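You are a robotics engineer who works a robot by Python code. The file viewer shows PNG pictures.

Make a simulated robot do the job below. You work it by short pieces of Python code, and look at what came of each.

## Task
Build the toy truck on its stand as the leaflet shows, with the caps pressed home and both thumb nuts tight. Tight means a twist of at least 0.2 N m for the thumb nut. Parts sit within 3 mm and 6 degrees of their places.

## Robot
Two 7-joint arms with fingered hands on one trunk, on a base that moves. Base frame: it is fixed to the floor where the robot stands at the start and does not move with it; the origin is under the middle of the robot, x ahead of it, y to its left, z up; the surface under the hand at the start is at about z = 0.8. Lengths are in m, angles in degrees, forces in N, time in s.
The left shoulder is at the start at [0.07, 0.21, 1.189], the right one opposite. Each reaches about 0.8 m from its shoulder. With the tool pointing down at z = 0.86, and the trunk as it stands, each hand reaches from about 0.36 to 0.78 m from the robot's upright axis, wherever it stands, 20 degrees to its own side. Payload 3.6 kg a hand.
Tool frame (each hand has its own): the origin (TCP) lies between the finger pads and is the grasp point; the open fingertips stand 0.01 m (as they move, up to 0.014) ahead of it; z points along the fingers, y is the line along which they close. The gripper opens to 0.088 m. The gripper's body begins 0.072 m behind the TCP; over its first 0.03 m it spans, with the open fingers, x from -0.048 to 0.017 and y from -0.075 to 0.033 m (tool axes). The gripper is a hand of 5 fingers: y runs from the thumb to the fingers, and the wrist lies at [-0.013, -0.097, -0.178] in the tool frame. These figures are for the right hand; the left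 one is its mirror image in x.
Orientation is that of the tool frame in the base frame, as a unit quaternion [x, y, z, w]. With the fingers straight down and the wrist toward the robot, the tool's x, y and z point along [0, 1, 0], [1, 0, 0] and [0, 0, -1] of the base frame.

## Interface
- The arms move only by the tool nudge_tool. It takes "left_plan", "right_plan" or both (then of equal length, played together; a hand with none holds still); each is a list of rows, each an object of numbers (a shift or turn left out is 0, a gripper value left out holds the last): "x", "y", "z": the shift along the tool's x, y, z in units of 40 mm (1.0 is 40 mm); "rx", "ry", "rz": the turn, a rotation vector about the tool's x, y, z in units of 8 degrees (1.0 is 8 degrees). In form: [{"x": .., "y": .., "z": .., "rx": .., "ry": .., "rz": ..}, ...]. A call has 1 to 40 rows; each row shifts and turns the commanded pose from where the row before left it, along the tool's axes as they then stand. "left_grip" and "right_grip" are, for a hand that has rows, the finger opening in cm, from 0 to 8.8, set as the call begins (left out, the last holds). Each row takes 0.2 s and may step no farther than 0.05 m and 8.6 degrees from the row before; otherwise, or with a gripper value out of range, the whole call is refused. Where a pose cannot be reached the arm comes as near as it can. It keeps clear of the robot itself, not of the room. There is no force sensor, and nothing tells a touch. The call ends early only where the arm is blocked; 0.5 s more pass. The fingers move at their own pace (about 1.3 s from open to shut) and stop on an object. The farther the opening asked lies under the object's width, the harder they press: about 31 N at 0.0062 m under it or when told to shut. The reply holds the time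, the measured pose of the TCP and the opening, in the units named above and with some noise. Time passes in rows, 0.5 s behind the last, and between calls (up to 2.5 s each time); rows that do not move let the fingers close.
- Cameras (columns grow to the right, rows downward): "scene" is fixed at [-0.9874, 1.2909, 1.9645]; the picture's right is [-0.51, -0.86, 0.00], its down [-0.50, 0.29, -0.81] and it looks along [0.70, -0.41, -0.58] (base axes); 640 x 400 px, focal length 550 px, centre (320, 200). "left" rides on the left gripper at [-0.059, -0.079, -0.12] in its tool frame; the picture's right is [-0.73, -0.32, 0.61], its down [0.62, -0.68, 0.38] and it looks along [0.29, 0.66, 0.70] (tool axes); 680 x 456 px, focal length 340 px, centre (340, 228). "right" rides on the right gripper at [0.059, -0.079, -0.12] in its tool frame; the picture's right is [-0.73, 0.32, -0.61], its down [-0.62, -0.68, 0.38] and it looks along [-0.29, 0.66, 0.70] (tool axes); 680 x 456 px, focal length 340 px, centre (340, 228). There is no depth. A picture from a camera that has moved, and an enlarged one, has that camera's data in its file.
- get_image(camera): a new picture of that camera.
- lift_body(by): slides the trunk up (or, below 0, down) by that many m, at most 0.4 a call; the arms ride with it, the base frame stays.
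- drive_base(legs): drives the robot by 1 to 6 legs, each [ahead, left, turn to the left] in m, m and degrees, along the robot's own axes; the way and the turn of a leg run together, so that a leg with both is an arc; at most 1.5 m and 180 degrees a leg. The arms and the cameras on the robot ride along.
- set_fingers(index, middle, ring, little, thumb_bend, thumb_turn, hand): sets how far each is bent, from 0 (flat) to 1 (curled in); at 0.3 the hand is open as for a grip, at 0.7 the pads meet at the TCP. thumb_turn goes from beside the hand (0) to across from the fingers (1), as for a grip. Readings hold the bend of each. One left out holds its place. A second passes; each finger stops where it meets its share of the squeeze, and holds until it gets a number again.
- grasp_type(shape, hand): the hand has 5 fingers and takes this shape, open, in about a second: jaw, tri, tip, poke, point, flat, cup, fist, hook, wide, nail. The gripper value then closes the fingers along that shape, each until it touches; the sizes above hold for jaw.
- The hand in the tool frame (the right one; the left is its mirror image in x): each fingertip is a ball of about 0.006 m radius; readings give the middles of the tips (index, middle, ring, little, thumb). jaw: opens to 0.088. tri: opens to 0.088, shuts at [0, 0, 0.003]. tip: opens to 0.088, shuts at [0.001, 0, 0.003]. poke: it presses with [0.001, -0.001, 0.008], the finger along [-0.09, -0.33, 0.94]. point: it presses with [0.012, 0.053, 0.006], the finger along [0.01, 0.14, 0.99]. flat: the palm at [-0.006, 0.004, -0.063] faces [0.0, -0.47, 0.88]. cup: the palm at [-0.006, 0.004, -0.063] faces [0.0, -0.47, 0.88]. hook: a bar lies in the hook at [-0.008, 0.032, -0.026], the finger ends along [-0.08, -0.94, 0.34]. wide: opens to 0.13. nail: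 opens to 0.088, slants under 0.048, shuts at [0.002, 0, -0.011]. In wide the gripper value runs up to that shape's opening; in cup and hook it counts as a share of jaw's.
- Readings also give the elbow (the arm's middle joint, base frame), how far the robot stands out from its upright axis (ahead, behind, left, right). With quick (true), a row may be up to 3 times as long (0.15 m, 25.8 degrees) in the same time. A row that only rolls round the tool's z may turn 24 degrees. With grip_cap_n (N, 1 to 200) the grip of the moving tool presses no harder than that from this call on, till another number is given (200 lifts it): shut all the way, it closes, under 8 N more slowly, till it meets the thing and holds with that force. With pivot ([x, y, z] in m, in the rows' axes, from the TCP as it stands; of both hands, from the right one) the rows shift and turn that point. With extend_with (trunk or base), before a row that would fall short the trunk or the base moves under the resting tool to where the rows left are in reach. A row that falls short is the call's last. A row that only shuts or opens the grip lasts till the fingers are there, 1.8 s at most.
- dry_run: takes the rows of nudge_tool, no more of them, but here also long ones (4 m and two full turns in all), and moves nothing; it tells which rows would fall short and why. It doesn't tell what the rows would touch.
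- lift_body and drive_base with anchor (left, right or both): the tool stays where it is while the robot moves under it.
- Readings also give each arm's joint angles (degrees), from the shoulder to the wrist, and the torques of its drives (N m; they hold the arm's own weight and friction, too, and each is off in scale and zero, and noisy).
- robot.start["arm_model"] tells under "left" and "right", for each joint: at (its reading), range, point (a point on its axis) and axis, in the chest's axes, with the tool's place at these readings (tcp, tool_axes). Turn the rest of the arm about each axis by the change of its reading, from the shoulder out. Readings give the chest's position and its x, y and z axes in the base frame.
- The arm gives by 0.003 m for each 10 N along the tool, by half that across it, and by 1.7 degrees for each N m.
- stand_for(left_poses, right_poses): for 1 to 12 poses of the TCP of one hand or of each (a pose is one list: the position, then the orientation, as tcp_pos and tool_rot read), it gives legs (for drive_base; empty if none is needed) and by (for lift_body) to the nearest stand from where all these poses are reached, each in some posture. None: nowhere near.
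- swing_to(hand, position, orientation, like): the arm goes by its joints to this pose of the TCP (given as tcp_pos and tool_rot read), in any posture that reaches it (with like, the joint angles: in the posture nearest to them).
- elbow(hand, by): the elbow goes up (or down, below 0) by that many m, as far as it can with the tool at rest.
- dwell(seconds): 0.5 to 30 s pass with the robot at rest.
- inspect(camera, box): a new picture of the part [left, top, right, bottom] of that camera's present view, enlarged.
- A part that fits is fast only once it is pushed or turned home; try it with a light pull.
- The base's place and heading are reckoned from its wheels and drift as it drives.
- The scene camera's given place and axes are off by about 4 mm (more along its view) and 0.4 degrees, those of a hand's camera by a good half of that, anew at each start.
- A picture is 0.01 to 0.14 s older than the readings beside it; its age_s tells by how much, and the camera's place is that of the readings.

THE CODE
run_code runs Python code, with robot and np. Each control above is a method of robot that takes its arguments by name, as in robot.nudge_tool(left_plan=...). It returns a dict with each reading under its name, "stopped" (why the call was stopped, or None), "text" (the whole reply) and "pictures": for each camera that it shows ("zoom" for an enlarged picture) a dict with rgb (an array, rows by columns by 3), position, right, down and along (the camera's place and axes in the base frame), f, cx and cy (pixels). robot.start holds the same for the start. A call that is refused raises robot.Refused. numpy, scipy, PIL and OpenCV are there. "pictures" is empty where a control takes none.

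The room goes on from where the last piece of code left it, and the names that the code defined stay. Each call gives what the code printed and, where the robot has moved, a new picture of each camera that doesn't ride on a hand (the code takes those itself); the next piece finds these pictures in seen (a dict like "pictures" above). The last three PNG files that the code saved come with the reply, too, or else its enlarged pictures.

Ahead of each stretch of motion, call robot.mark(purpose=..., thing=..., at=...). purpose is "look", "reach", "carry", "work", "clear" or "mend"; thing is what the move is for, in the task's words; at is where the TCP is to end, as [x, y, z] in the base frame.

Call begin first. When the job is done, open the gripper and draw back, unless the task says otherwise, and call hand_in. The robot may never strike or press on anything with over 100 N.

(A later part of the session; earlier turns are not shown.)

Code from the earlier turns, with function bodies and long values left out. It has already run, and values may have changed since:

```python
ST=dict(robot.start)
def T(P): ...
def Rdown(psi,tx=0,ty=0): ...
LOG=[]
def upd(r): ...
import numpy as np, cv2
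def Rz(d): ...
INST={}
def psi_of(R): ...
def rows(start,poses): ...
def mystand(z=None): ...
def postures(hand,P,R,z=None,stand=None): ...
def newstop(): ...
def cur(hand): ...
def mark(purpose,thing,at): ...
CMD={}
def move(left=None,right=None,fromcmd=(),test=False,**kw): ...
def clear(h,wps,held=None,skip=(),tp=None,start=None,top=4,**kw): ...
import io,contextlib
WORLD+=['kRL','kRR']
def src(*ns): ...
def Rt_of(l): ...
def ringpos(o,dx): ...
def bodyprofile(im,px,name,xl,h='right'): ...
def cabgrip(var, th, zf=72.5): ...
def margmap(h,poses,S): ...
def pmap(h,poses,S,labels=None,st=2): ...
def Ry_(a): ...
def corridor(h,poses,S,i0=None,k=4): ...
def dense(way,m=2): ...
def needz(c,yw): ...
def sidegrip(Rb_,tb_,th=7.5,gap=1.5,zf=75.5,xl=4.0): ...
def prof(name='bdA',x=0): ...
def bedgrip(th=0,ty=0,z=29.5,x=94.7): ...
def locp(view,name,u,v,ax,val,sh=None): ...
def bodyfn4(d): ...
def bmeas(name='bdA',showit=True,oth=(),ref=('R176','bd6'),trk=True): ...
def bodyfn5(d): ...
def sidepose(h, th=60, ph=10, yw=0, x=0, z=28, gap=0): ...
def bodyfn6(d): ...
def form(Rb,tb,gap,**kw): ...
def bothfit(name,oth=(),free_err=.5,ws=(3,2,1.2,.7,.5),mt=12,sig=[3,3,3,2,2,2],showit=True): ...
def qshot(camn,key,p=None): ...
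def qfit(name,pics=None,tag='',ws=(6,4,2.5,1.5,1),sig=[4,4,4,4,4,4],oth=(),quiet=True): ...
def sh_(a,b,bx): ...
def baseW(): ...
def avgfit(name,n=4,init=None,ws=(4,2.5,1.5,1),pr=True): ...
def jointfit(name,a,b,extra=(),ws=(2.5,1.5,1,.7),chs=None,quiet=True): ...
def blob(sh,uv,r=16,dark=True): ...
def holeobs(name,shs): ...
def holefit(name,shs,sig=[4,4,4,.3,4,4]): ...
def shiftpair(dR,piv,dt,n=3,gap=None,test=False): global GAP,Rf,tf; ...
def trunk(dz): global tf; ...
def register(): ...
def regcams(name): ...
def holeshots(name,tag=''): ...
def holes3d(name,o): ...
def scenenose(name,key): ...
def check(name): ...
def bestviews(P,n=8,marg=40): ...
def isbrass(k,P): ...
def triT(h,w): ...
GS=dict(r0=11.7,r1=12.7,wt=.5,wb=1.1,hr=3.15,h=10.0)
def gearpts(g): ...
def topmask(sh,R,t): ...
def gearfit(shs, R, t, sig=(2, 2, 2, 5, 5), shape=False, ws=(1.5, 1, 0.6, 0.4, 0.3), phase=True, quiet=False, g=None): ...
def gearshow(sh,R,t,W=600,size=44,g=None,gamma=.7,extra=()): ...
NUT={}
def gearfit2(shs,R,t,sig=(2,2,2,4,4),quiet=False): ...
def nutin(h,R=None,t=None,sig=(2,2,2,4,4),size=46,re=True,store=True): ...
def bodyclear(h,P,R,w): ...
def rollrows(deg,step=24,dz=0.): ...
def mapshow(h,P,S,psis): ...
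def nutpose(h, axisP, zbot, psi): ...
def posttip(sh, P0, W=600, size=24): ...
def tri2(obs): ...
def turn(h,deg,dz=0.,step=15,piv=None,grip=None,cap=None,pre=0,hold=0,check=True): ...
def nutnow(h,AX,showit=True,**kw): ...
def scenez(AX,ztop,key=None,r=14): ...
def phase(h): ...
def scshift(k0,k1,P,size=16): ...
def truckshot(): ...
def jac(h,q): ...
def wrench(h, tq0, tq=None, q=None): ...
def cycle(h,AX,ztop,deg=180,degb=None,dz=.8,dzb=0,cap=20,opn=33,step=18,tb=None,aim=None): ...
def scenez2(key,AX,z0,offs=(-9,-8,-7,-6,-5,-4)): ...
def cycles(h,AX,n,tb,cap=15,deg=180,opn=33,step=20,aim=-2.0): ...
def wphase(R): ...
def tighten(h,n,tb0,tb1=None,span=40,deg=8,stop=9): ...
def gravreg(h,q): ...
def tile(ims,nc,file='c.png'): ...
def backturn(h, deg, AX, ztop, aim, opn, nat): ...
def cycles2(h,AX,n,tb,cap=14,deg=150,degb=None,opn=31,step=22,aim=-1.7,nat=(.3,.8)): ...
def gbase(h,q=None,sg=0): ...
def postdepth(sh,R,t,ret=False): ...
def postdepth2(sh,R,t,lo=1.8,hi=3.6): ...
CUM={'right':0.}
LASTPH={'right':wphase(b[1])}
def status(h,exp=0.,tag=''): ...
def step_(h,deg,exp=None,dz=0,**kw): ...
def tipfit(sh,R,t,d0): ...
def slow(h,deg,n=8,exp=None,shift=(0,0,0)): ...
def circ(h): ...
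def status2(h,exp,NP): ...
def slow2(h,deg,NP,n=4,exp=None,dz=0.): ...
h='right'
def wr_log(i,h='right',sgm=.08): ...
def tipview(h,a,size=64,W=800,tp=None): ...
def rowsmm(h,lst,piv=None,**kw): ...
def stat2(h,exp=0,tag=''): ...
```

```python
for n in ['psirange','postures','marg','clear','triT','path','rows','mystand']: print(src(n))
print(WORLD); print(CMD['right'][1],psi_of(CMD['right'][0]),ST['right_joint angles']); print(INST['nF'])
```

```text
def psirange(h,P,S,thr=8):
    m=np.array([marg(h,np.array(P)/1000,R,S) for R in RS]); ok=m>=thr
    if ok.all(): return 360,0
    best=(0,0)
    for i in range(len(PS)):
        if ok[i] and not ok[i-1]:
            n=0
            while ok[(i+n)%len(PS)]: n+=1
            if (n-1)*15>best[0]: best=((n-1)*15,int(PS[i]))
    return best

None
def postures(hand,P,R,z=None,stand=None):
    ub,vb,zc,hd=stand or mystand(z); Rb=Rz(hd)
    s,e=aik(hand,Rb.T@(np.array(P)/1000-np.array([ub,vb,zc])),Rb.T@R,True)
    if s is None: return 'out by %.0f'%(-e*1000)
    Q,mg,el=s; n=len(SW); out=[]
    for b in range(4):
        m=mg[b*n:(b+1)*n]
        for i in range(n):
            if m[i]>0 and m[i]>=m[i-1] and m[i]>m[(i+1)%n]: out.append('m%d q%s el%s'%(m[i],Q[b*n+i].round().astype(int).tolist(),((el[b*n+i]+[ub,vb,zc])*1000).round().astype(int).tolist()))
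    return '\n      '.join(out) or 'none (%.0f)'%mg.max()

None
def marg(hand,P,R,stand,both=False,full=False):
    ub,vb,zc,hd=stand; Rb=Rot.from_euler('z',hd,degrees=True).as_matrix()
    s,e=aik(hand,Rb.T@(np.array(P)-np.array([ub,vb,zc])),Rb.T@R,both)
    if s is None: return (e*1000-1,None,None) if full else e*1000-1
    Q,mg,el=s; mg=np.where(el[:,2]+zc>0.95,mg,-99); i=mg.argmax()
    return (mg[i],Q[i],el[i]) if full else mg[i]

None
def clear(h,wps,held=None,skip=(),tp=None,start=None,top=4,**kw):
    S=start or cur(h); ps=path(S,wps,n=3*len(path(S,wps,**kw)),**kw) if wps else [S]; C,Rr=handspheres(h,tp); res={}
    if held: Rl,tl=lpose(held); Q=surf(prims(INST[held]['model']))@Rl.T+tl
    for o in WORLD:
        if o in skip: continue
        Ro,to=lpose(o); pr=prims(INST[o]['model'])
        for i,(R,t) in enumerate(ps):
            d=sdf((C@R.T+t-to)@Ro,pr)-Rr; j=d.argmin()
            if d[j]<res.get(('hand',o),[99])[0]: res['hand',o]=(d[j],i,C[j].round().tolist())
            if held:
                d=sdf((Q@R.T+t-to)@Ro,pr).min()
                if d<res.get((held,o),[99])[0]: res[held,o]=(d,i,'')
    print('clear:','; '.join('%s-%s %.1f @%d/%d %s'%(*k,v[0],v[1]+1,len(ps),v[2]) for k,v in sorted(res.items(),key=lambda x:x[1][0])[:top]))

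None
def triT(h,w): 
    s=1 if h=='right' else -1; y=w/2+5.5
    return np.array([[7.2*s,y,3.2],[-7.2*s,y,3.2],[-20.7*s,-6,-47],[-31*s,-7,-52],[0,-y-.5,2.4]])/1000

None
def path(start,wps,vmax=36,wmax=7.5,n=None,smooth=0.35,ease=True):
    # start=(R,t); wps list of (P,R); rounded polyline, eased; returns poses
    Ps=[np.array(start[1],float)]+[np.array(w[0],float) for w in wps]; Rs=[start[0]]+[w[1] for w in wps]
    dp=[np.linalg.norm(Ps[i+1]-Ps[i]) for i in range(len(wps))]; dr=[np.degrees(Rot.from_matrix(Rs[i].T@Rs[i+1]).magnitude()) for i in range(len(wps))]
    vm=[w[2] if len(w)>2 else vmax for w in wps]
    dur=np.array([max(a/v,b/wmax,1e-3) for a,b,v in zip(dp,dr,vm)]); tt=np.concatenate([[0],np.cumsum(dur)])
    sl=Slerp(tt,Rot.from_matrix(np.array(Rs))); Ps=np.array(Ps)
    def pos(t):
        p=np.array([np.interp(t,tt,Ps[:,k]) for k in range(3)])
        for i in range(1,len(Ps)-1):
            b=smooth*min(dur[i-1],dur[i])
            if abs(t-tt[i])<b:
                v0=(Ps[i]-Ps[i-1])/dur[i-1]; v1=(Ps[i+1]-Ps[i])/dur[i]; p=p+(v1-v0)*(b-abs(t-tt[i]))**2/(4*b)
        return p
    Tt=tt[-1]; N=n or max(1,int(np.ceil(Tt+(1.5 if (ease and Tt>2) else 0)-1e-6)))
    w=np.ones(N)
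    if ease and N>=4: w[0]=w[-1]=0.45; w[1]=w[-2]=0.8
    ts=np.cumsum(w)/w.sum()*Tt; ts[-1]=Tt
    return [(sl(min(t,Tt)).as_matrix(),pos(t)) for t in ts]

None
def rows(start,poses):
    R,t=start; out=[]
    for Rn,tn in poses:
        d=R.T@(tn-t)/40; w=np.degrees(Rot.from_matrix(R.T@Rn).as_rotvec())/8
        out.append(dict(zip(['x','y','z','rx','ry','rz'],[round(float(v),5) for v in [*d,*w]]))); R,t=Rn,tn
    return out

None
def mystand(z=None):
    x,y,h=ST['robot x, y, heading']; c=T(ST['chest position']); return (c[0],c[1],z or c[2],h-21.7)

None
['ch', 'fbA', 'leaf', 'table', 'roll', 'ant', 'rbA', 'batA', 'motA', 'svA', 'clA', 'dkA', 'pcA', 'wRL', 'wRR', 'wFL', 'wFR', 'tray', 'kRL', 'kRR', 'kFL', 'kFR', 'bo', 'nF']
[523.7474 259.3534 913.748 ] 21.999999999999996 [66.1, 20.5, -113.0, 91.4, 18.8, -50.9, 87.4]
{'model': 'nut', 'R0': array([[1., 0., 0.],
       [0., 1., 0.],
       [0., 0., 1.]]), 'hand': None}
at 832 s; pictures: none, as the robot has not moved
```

```python
PF=np.array([313.5,263.0,958.5])
for ps in (150,135,120,105,90,75,60,45):
    print(ps,postures('right',PF,Rdown(ps)))
print(ST['left_elbow'],T(ST['left_elbow']),T(ST['right_elbow']),mystand())
S0=(Rdown(22),np.array([523.7,261.5,936.]))
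for ps in (110,125,140):
    wps=[(np.array([523.7,261,965.]),Rdown(25)),(np.array([505.,258,1012.]),Rdown(40)),(np.array([345.,260,1012.]),Rdown(ps-12)),(np.array([313.5,263,985.]),Rdown(ps)),(np.array([313.5,263,963.]),Rdown(ps))]
    clear('right',wps,tp=triT('right',14),start=S0)
    move(right=wps+[(PF,Rdown(ps)),(PF-[0,0,20],Rdown(ps-30)),(PF-[0,0,20],Rdown(ps-65))],test=True,fromcmd=['right'])
```

```text
150 m30 q[68, 21, -113, 101, 102, -51, -80] el[378, -49, 1271]
      m30 q[68, 21, -113, 101, -78, 51, 100] el[378, -49, 1271]
135 m35 q[64, 27, -109, 106, 92, -46, -63] el[360, -77, 1257]
      m35 q[64, 27, -109, 106, -88, 46, 117] el[360, -77, 1257]
120 m33 q[64, 31, -111, 111, 80, -37, -42] el[352, -95, 1259]
      m33 q[64, 31, -111, 111, -100, 37, 138] el[352, -95, 1259]
105 m28 q[63, 33, -113, 115, 60, -33, -14] el[344, -108, 1258]
      m25 q[33, 36, -78, 115, -121, 55, 147] el[258, -118, 1171]
      m8 q[82, 22, -135, 115, -136, 16, -163] el[393, -58, 1327]
90 m24 q[67, 32, -120, 119, 33, -31, 25] el[353, -105, 1271]
      m17 q[13, 32, -59, 119, -137, 63, 154] el[184, -105, 1128]
      m16 q[67, 32, -120, 119, -147, 31, -155] el[353, -105, 1271]
75 m21 q[65, 32, -121, 123, 15, -41, 52] el[348, -105, 1262]
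      m11 q[-4, 24, -45, 123, -152, 68, 157] el[109, -67, 1100]
      m8 q[41, 39, -95, 123, -155, 48, -157] el[275, -132, 1195]
60 m18 q[68, 28, -127, 125, 4, -53, 77] el[362, -84, 1267]
45 m14 q[-31, -6, -25, 126, -1, -66, -28] el[-26, 85, 1116]
      m14 q[69, 21, -132, 126, 1, -66, 97] el[375, -54, 1269]
[0.0452, 0.7467, 1.3484] [0.3181 0.6771 1.3484] [ 0.3913 -0.0361  1.2576] (np.float64(0.03915098574482885), np.float64(0.24821436363596733), np.float64(1.3902), 2.6000000000000014)
clear: hand-nF 4.0 @45/45 [-7.0, 12.0, 3.0]; hand-ch 9.8 @45/45 [0.0, -13.0, 2.0]; hand-bo 15.0 @1/45 [-7.0, 22.0, -9.0]; hand-dkA 41.2 @1/45 [7.0, 12.0, 3.0]
n=24 every row is in reach
clear: hand-nF 4.0 @51/51 [-7.0, 12.0, 3.0]; hand-ch 9.8 @51/51 [0.0, -13.0, 2.0]; hand-bo 15.1 @1/51 [-7.0, 22.0, -9.0]; hand-dkA 41.3 @1/51 [7.0, 12.0, 3.0]
n=26 every row is in reach
clear: hand-nF 4.0 @57/57 [-7.0, 12.0, 3.0]; hand-ch 9.8 @57/57 [0.0, -13.0, 2.0]; hand-bo 15.1 @1/57 [-7.0, 22.0, -9.0]; hand-dkA 41.3 @1/57 [7.0, 12.0, 3.0]
n=28 every row is in reach
at 832 s; pictures: scene
```

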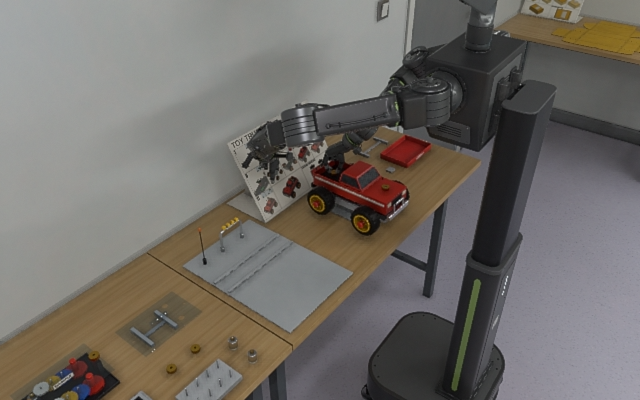

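```python
ps=125; PF=np.array([313.5,263.0,962.5]); mark('reach','front thumb nut',PF)
wps=[(np.array([523.7,260,940.]),Rdown(22),12),(np.array([523.7,261,968.]),Rdown(25)),(np.array([505.,258,1012.]),Rdown(40)),(np.array([345.,260,1012.]),Rdown(ps-12)),(np.array([313.5,263,985.]),Rdown(ps)),(PF,Rdown(ps),12)]
move(right=wps,fromcmd=['right'])
a=nutin(h,np.eye(3),np.array([313.5,263.5,949.7]),sig=(2,2,2,.3,.3)); print(wphase(a[1]),postdepth2(*a))
print(np.array(ST['right_fingertips'])[[0,1,4]]*1000, wr_log(len(LOG)-1)[0].round(2))
tile([tipview(h,a)],1)
```

```text
right rows 20 at [313.  263.7 961.5] off [-0.5  0.7 -1. ] deg [-0.18 -0.25  0.25] w 12.2 q [53.3, 31.6, -98.0, 110.4, 78.5, -50.3, -50.8]
stop 311 t 837.3 chest z 1.3916
gear n=66 med 0.030 top [313.63 264.08 949.54] axis [0.05 0.  ] phase -8.0 
right nut top in tool [-0.73  0.   11.91] axis in tool [-0.14 -0.31] tips below top [-7.  -8.8 -9.3] w 0.0122
12.001618146665567 2.3899999999999872
[[  7.1  13.1   4.8]
 [ -7.9  12.6   3.1]
 [ -0.3 -13.9   2.7]] [-0.13  0.12  0.08  0.01  0.02 -0.02]
at 837 s; pictures: scene, c.png
```

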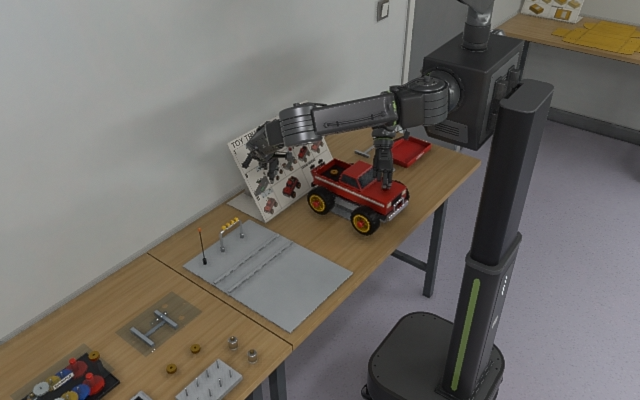

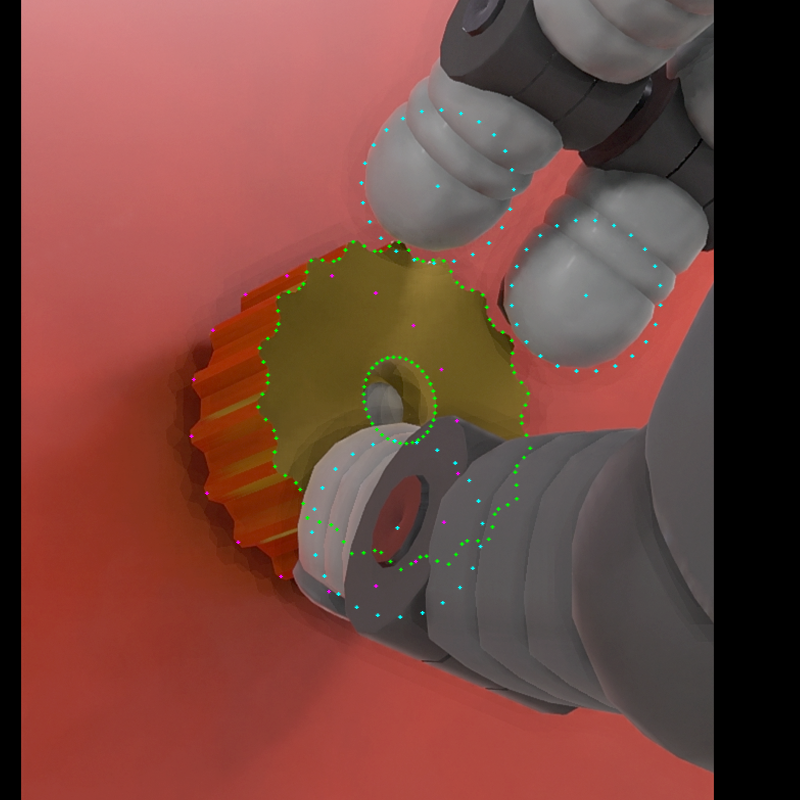

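```python
mark('work','front thumb nut',[313.5,263.5,958.5])
LASTPH[h]=12.0; CUM[h]=0.
rowsmm(h,[(0,0,1.2,0),(0,0,1.3,0),(0,0,1.5,0),(0,0,3.2,0),(0,0,3.6,0),(0,0,3.0,0),(0,0,1.5,0)])
tile([stat2(h,0,'press')],1)
```

```text
press psi 125.3 nut +-0.0 = -0.0 depth 2.44 in tool [-1.  -1.6  9.5] tips x [ 7.1 -7.2  0.4] z [4.8 1.9 2.1] lead [-29.  26.   6.] r [16.8 14.4 13.6] Ftool [-1.5  0.1 34.7] twist 0.05 q7 -0.28
    F [-1.8  0.4 34.6] M [-0.043 -0.013  0.048] twist on nut 0.051 off [  0.3   2.7 -12.3] tips y [ 13.1  11.4 -15.2]
at 839 s; pictures: scene, c.png
```

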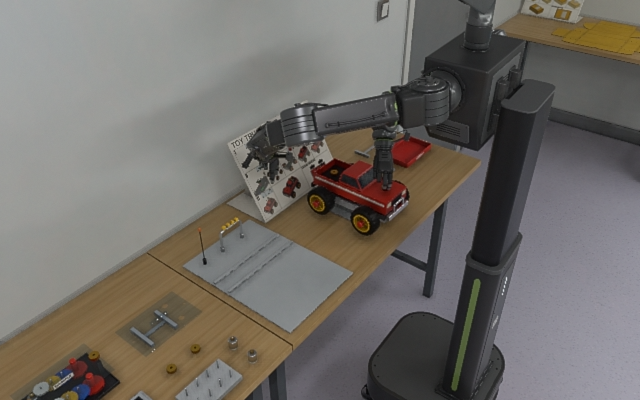

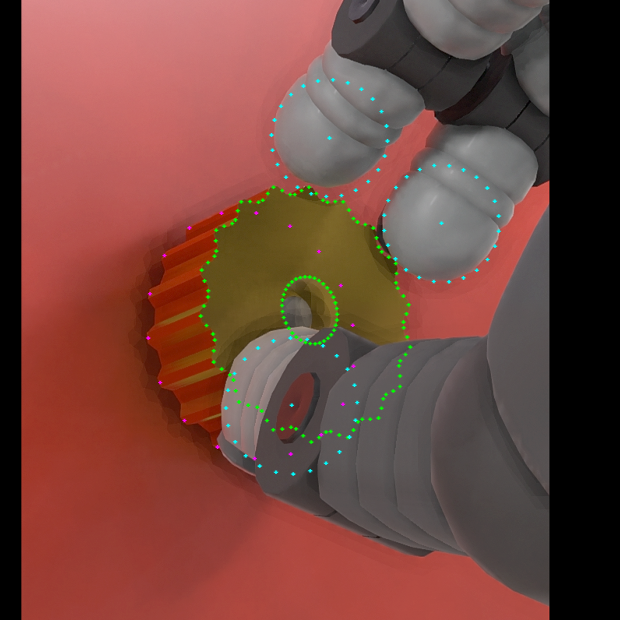

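```python
rowsmm(h,[(0,-.5,2.7,2),(0,-.4,1.6,4),(0,0,0.3,4.5),(0,0,0,4.5),(0,0,0,3.5),(0,0,0,1.5)],piv=(-1,-1.6,0))
tile([stat2(h,8,'twist')],1)
```

```text
twist psi 106.0 nut +2.5 = 2.5 depth 2.38 in tool [-3.  -2.6  8.9] tips x [ 7.1 -7.2 -4.5] z [4.8 1.9 2.1] lead [-33.  17.  -7.] r [18.7 14.6 12. ] Ftool [-7.  -1.8 46.6] twist 0.34 q7 -0.32
    F [-6.8 -2.2 45.4] M [-0.024  0.007  0.306] twist on nut 0.317 off [  4.4   2.9 -15.6] tips y [ 13.1  11.4 -14.5]
at 841 s; pictures: scene, c.png
```

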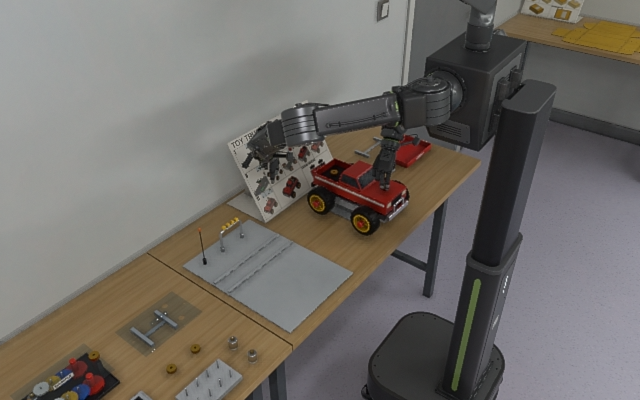

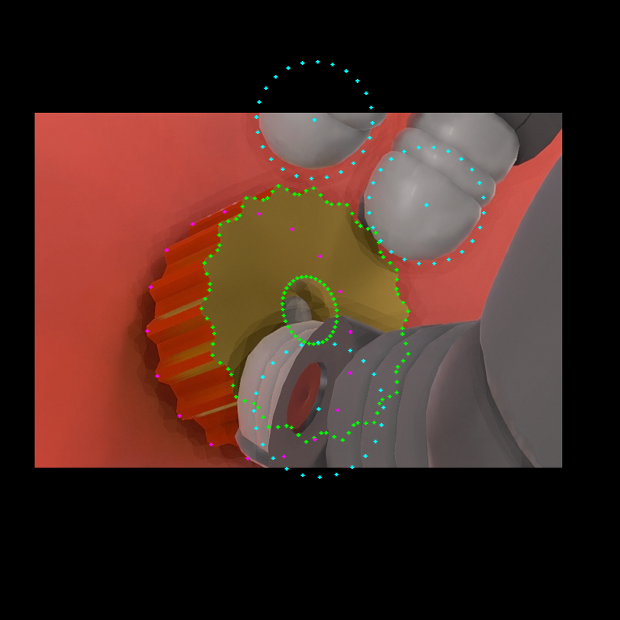

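```python
rowsmm(h,[(.3,-.2,0,2),(.3,-.2,0,3.5),(.3,-.2,0,3.5),(.2,0,0,3.2),(0,0,0,1.8)],piv=(*NUT[h][1][:2],0))
tile([stat2(h,10,'twist')],1)
```

```text
twist psi 91.9 nut +11.3 = 13.8 depth 2.45 in tool [-2.3 -1.2  9.5] tips x [ 7.1 -6.6  1.1] z [4.8 3.3 2.4] lead [-33.  19.  17.] r [17.1 13.5 12. ] Ftool [-3.8  2.9 47.1] twist 0.35 q7 -0.16
    F [-3.4  2.2 45.4] M [-0.012  0.02   0.312] twist on nut 0.321 off [  2.5   2.1 -17. ] tips y [ 13.1  11.6 -12.7]
at 843 s; pictures: scene, c.png
```

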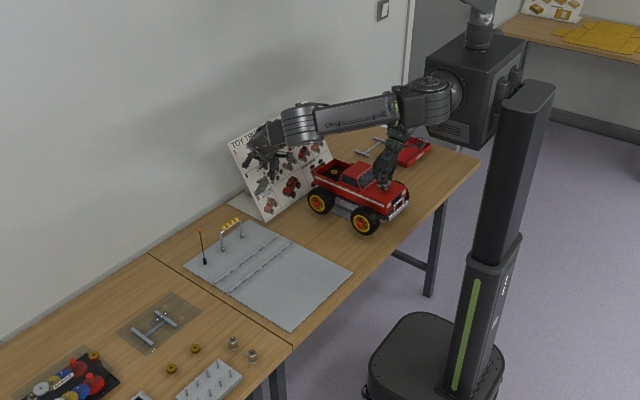

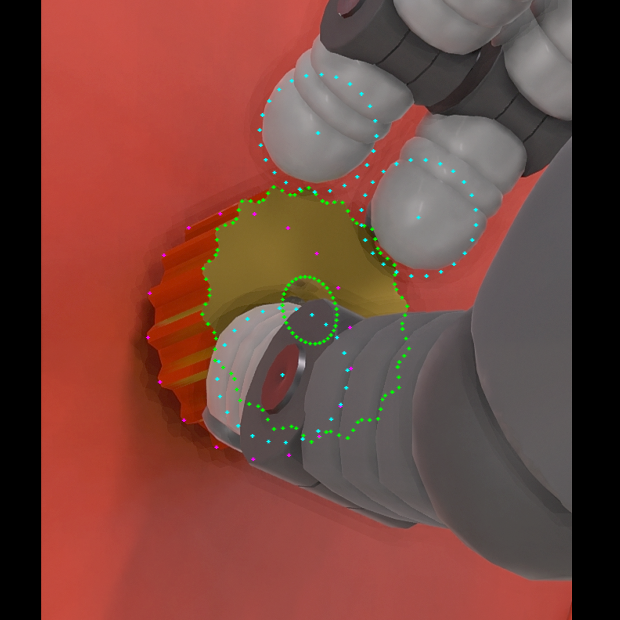

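```python
rowsmm(h,[(0,-.2,.3,2),(0,-.2,.3,3.2),(0,-.2,0,3.2),(0,0,0,3.),(0,0,0,1.6)],piv=(*NUT[h][1][:2],0))
tile([stat2(h,8,'twist')],1)
```

```text
twist psi 78.5 nut +4.3 = 18.1 depth 1.80 in tool [ 1.6 -0.1  5.3] tips x [ 8.7 -7.6  4.4] z [3.5 4.5 1.2] lead [-27.  29.  15.] r [16.  18.6 11.1] Ftool [ 2.2  8.8 45.9] twist 0.04 q7 -0.15
    F [ 1.8  9.1 45.9] M [-0.024  0.     0.064] twist on nut 0.050 off [  1.   -0.8 -16.4] tips y [ 14.2  16.1 -10.9]
at 844 s; pictures: scene, c.png
```

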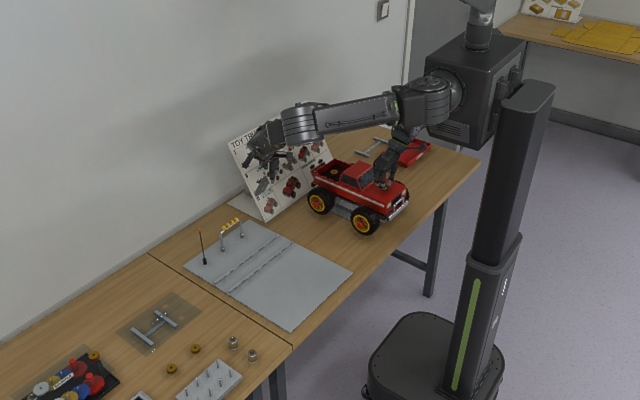

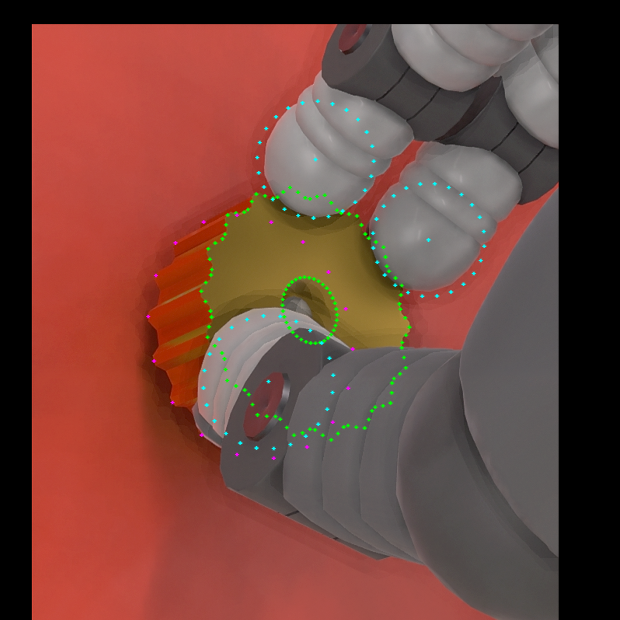

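```python
Rt,tt=cur(h); print(tt,psi_of(Rt))
a=nutin(h,Rz(wphase(Rt@NUT[h][0])),np.array([313.6,264.0,949.5]),sig=(1.5,1.5,.2,.3,.3),size=56); print(wphase(a[1]),a[2])
print(np.array(ST['right_fingertips'])[[0,1,4]]*1000)
tile([gearshow(*a,size=50,W=800),gearshow(a[0],a[1],a[2]+[0,0,0],size=50,W=800,g=dict(GS,r0=.1,r1=.1,wt=0.01,wb=0.01,hr=.1))],2)
```

```text
[313.1153 262.0887 958.4459] 78.47929414901046
gear n=47 med 0.009 top [313.82 264.87 949.57] axis [-0.79 -0.09] phase 15.3 
right nut top in tool [-0.09  2.89  8.87] axis in tool [ 0.5  -0.37] tips below top [-5.4 -4.2 -7.8] w 0.0185
15.274681179169075 [313.818  264.872  949.5708]
[[  8.7  14.2   3.5]
 [ -7.6  16.1   4.5]
 [  4.4 -10.9   1.2]]
at 844 s; pictures: c.png
```

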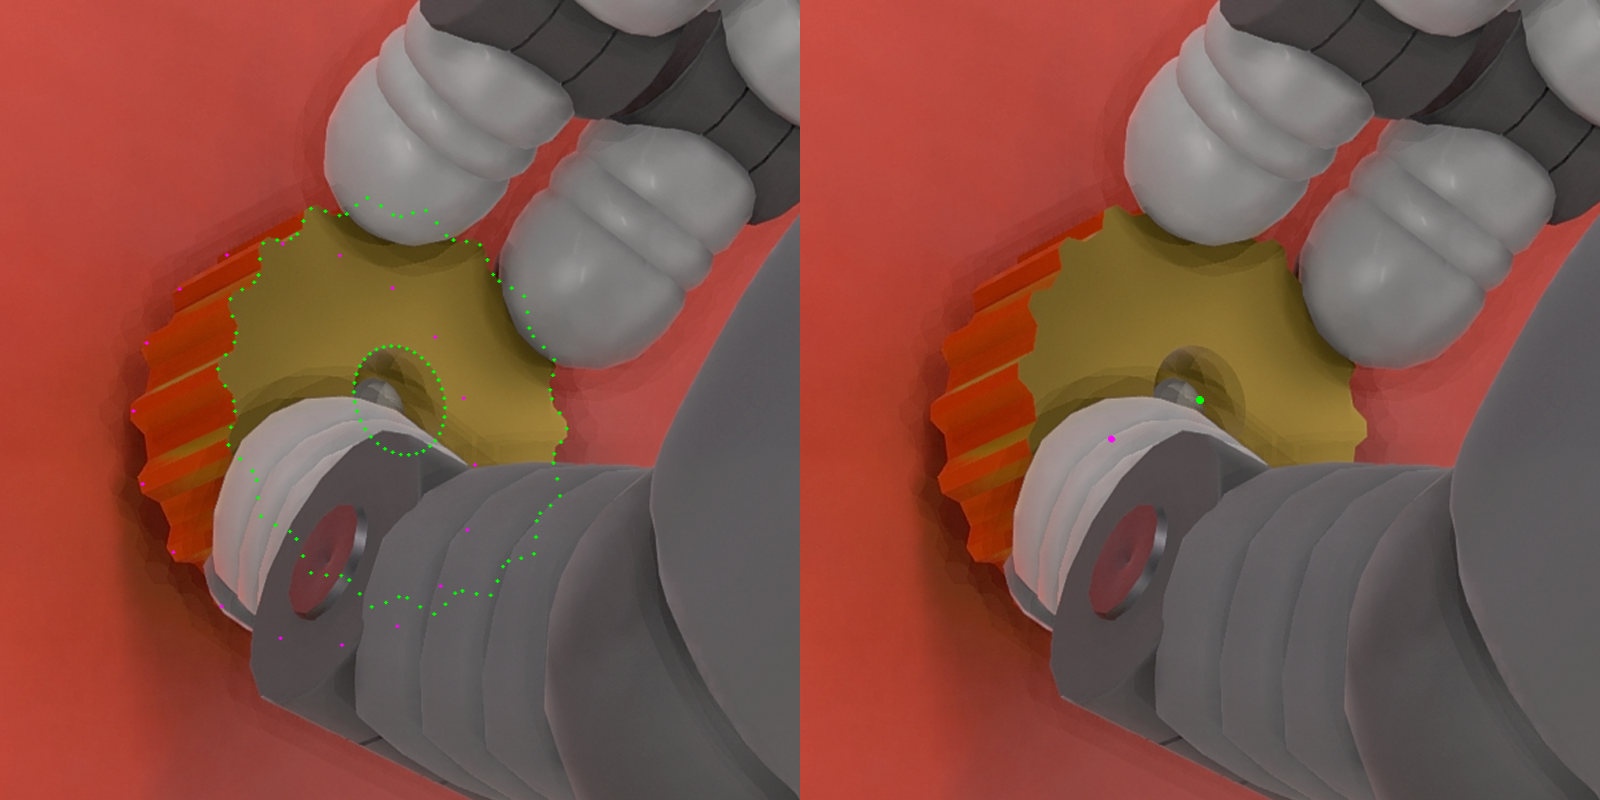

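```python
CUM[h]=16.7; LASTPH[h]=15.3
R1=Rdown(122); P=np.array([313.7,264.2,962.3])-R1@np.array([0.3,1.0,0]); mark('reach','front thumb nut',P)
R0,t0=CMD[h]; print(t0,psi_of(R0),P)
ps_=[(R0,t0+[0,0,5]),(R0,t0+[0,0,12]),(R0,t0+[0,0,18.5])]
rr=rows(CMD[h],ps_); R2,t2=ps_[-1]
rr+=rows((R2,t2),[(R2,np.array([P[0],P[1],P[2]+.5]))]); 
dps=122-psi_of(R0); rr+=[{'rz':float(-dps*x/8)} for x in (.3,.45,.25)]
upd(robot.nudge_tool(right_plan=rr)); newstop(); CMD[h]=(R1,np.array([P[0],P[1],P[2]+.5]))
a=nutin(h,np.eye(3),np.array([313.6,264.,949.6]),sig=(2,2,2,.3,.3)); print(wphase(a[1]),postdepth2(*a),psi_of(cur(h)[0]),cur(h)[1]-CMD[h][1])
print(np.array(ST['right_fingertips'])[[0,1,4]]*1000, wr_log(len(LOG)-1)[0].round(2),ST['right_grip_width'])
tile([tipview(h,a)],1)
```

```text
[314.2557 262.7151 942.    ] 78.00000000000001 [314.4843 263.5109 962.3   ]
gear n=72 med 0.032 top [312.67 263.1  950.07] axis [ 0.05 -0.02] phase -3.7 
right nut top in tool [ 0.44  0.36 12.17] axis in tool [-0.43 -0.13] tips below top [-8.9 -8.5 -8.8] w 0.0133
16.32484458402585 2.349999999999988 122.15287894091719 [-1.3251 -0.5089 -0.5595]
[[  8.   11.9   3.2]
 [ -8.   12.7   3.7]
 [  0.2 -13.8   3.4]] [-0.18 -0.08 -0.52  0.    0.03 -0.04] 0.0133
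at 847 s; pictures: scene, c.png
```

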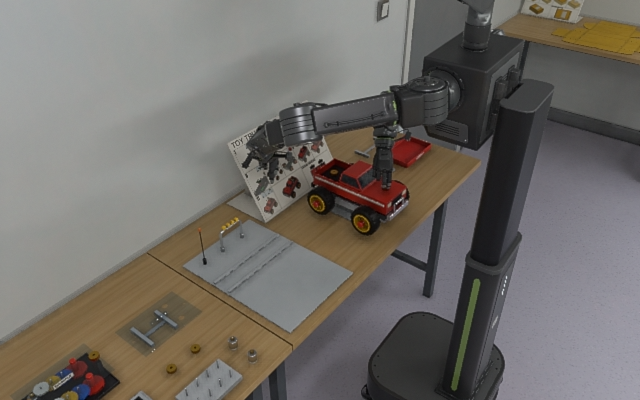

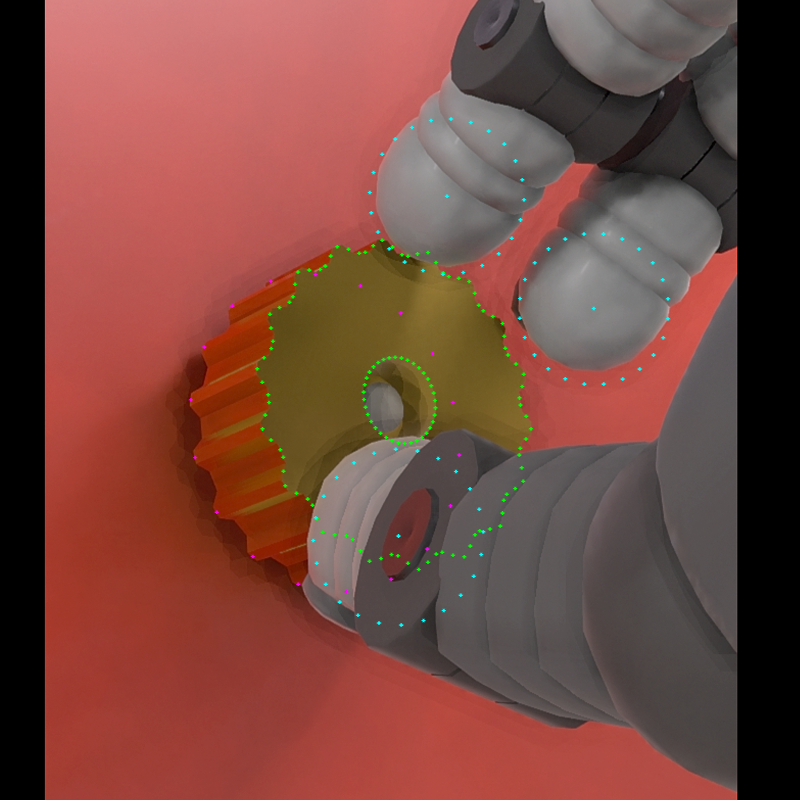

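```python
CUM[h]=15.7; LASTPH[h]=16.3
mark('work','front thumb nut',[313.,263.3,958.5])
rowsmm(h,[(0,0,0,0),(0,0,0,0),(0.2,0,.4,0),(0.2,0,.8,0)],right_grip=1.22)
a=nutin(h,sig=(2,2,2,.3,.3)); print(wphase(a[1]))
print(np.array(ST['right_fingertips'])[[0,1,4]]*1000, wr_log(len(LOG)-1)[0].round(2),ST['right_grip_width'])
tile([tipview(h,a)],1)
```

```text
gear n=59 med 0.011 top [314.18 263.64 950.2 ] axis [ 0.02 -0.04] phase -3.6 
right nut top in tool [ 0.16  0.24 10.65] axis in tool [-0.35 -0.09] tips below top [-7.4 -7.5 -7.6] w 0.0122
16.36851585451847
[[  8.   11.9   3.2]
 [ -7.9  12.    3.2]
 [ -0.9 -13.4   3.1]] [-0.43  0.04  0.83 -0.02 -0.01 -0.01] 0.0122
at 848 s; pictures: scene, c.png
```

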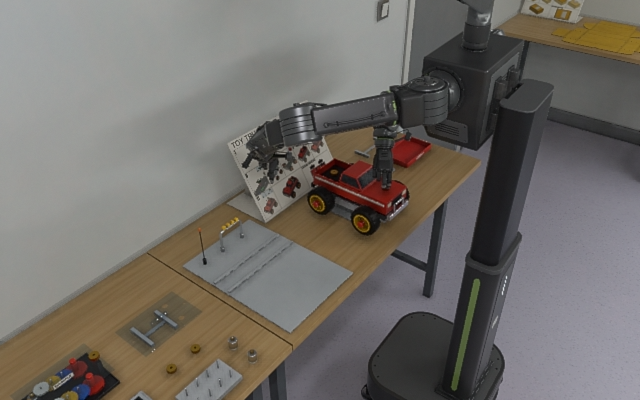

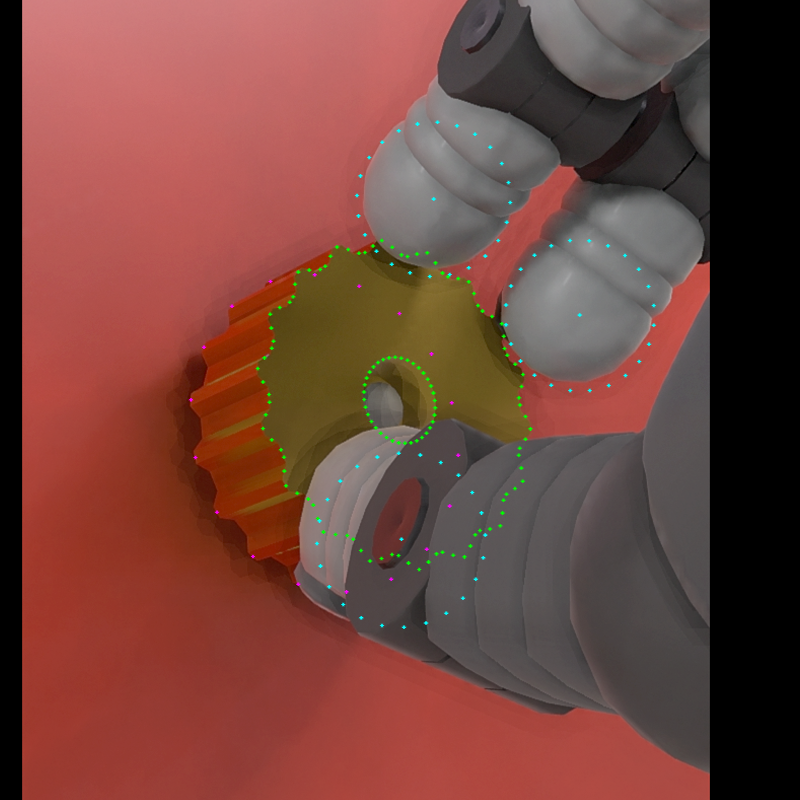

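```python
rowsmm(h,[(0,-.3,1.2,0),(0,-.2,1.8,0),(0,-.3,3.6,0),(0,-.4,4.4,0),(0,-.4,4.2,0),(0,-.3,2.6,2),(.2,-.2,1,4),(.3,0,0,4.5),(.3,0,0,4.5),(.3,0,0,4.5),(0,0,0,2.5)],piv=(-.5,-.6,0))
tile([stat2(h,2,'twist')],1)
```

```text
twist psi 100.5 nut +-5.1 = 10.6 depth 1.80 in tool [-0.1 -1.5  7. ] tips x [ 8.1 -8.6 -5.3] z [ 1.4 -0.3  1.2] lead [-33.  48. -35.] r [15.2 11.4  9.1] Ftool [-4.   4.8 42.8] twist 0.19 q7 -0.25
    F [-4.1  4.7 42.6] M [-0.008 -0.     0.181] twist on nut 0.187 off [  2.    1.1 -14.7] tips y [11.3  6.1 -8.9]
at 850 s; pictures: scene, c.png
```

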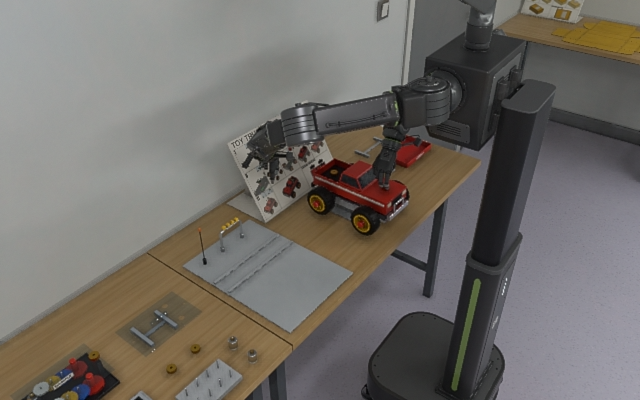

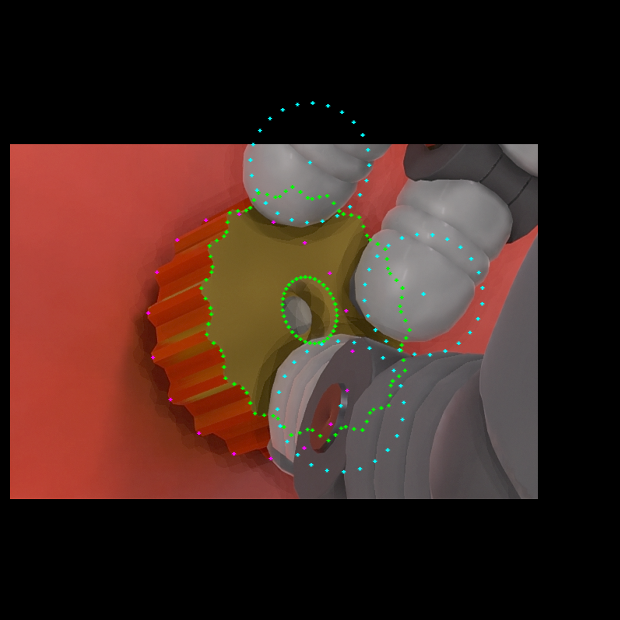

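```python
Rt,tt=cur(h); print(tt,psi_of(Rt))
a=nutin(h,Rz(16.3),np.array([313.6,264.0,949.7]),sig=(1.5,1.5,.2,.3,.3),size=60); print(wphase(a[1]),a[2])
print(np.array(ST['right_fingertips'])[[0,1,4]]*1000,ST['right_grip_width'],ST['right_bend'])
tile([gearshow(*a,size=50,W=800),gearshow(a[0],a[1],a[2]+[0,0,0],size=50,W=800,g=dict(GS,r0=.1,r1=.1,wt=0.01,wb=0.01,hr=.1))],2)
```

```text
[312.1828 262.1071 957.5049] 100.50956216006202
gear n=57 med 0.032 top [313.37 263.92 949.87] axis [-0.18 -0.23] phase 15.9 
right nut top in tool [-1.44  1.54  7.65] axis in tool [-0.19  0.02] tips below top [-6.2 -8.  -6.5] w 0.0125
15.929303790992684 [313.3675 263.9196 949.8667]
[[ 8.1 11.3  1.4]
 [-8.6  6.1 -0.3]
 [-5.3 -8.9  1.2]] 0.0125 [0.67, 0.71, 1.0, 1.0, 0.64, 1.0]
at 850 s; pictures: c.png
```

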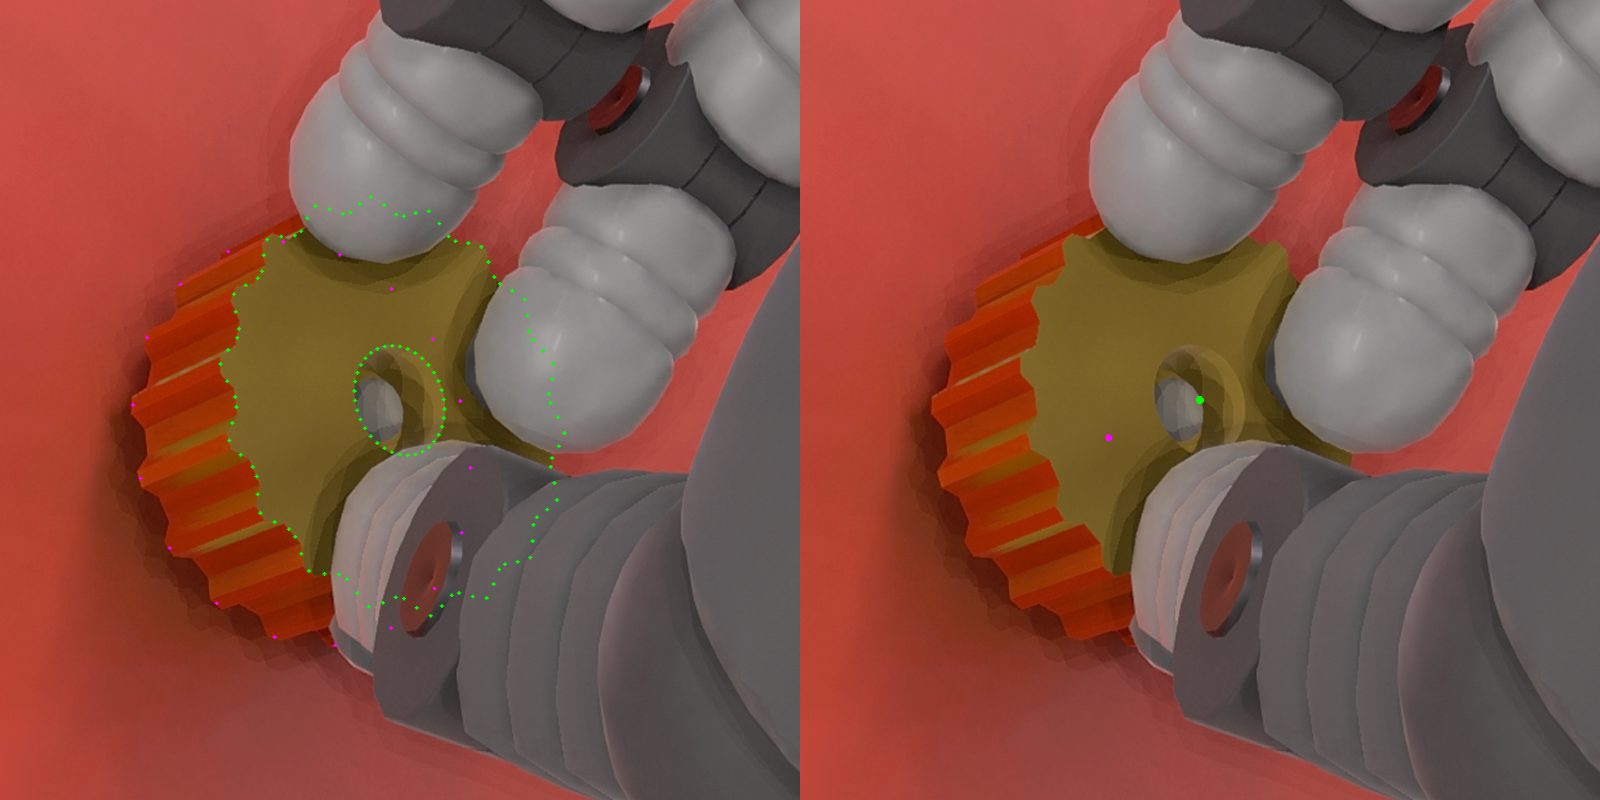

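```python
mark('mend','front thumb nut',[313.5,263.7,956.3])
rowsmm(h,[(0,0,-4.5,0),(0,0.3,-6.5,0),(0,0.5,-5,0),(0,0.3,-1.8,0)])
Rt,tt=cur(h); print(tt,CMD[h][1])
a=nutin(h,Rz(16.3),np.array([313.6,264.0,949.7]),sig=(1.5,1.5,.4,.3,.3),size=56); print(wphase(a[1]),a[2])
tile([tipview(h,a)],1)
```

```text
[314.1704 262.1957 959.5744] [314.1975 262.4288 960.6   ]
gear n=52 med 0.032 top [313.85 264.37 949.91] axis [-0.    0.03] phase 15.6 
right nut top in tool [-0.07  2.25  9.65] axis in tool [-0.02 -0.31] tips below top [-6.4 -7.8 -9. ] w 0.0117
15.579139310074543 [313.8482 264.3696 949.9095]
at 852 s; pictures: scene, c.png
```

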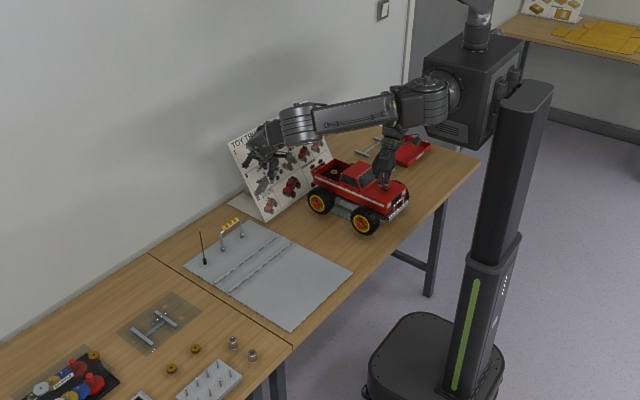

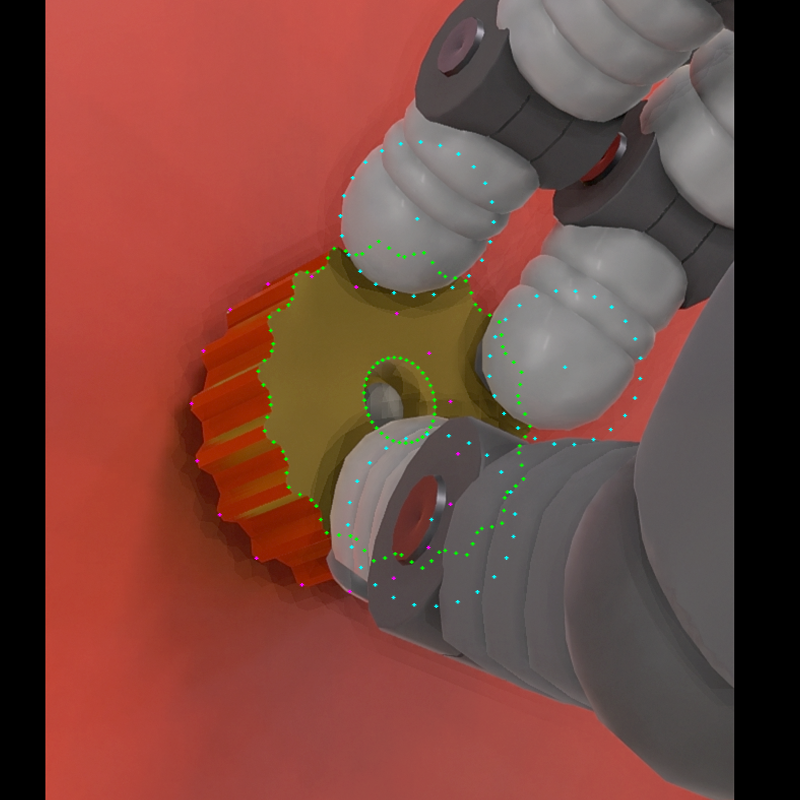

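```python
rowsmm(h,[(0,0,0,0),(0,0.6,0,0),(0,0.9,1.8,0),(0,0.2,2.2,0)],right_grip=2.3)
Rt,tt=cur(h); print(tt,CMD[h][1])
a=nutin(h,Rz(16.0),np.array([313.8,264.3,949.8]),sig=(1.5,1.5,1,.3,.3),size=56); print(wphase(a[1]),a[2])
print(np.array(ST['right_fingertips'])[[0,1,4]]*1000,ST['right_grip_width'])
tile([tipview(h,a)],1)
```

```text
[312.9809 264.3732 955.8306] [313.9023 264.1029 956.6   ]
gear n=89 med 0.034 top [313.26 264.79 950.21] axis [ 0.05 -0.02] phase 15.9 
right nut top in tool [-0.35  0.39  5.62] axis in tool [-0.04 -0.27] tips below top [-1.3 -2.3 -3.1] w 0.0236
15.877247062017242 [313.2567 264.7906 950.208 ]
[[  7.3  16.6   4.2]
 [ -6.7  18.1   3.2]
 [  0.2 -18.4   2.6]] 0.0236
at 854 s; pictures: scene, c.png
```

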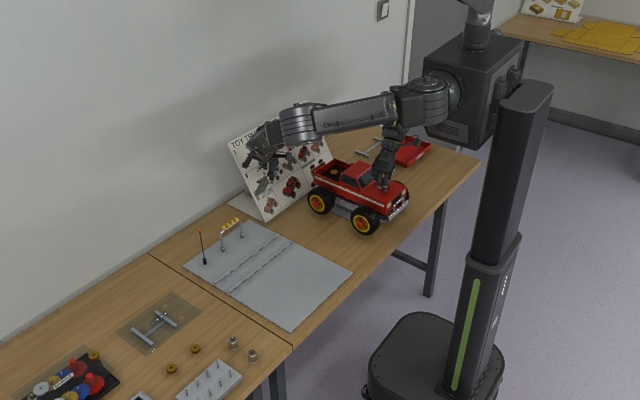

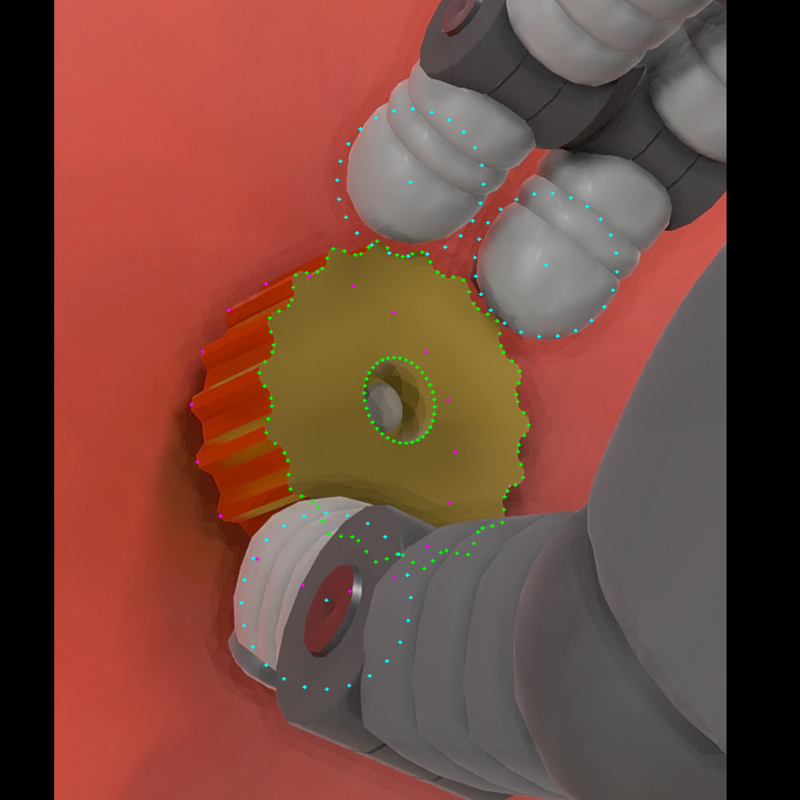

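```python
rowsmm(h,[(0,0,-1.8,0)])
with contextlib.redirect_stdout(io.StringIO()): a=nutin(h,sig=(1.5,1.5,1,.3,.3),size=56)
print(NUT[h][1].round(2),cur(h)[1])
if 6.6<NUT[h][1][2]<8.2:
    mark('work','front thumb nut',[313.5,264.3,957])
    rowsmm(h,[(0,0,0,0),(0,0,0,0),(0,0,0.5,0),(0,0,1.5,0),(0,0,1.8,0)],right_grip=1.0,grip_cap_n=6)
    a=nutin(h,sig=(1.5,1.5,.6,.3,.3),size=56); print(wphase(a[1]),a[2])
    print(np.array(ST['right_fingertips'])[[0,1,4]]*1000,ST['right_grip_width'],wr_log(len(LOG)-1)[0].round(2),(CMD[h][0].T@(cur(h)[1]-CMD[h][1])).round(1))
tile([tipview(h,a)],1)
```

```text
[-0.07  0.55  7.21] [313.632  263.4868 958.2303]
gear n=42 med 0.006 top [313.78 263.96 950.02] axis [-0.18 -0.08] phase 15.8 
right nut top in tool [-0.24 -0.1   8.42] axis in tool [ 0.06 -0.23] tips below top [-6.7 -5.5 -7.7] w 0.0163
15.766812181778379 [313.7784 263.9594 950.0205]
[[  7.5  11.4   1.7]
 [ -8.4  13.5   2.9]
 [  0.3 -11.5   0.8]] 0.0163 [ 0.44  1.07 12.51  0.    0.02 -0.03] [ 0.4  0.  -3.8]
at 856 s; pictures: scene, c.png
```

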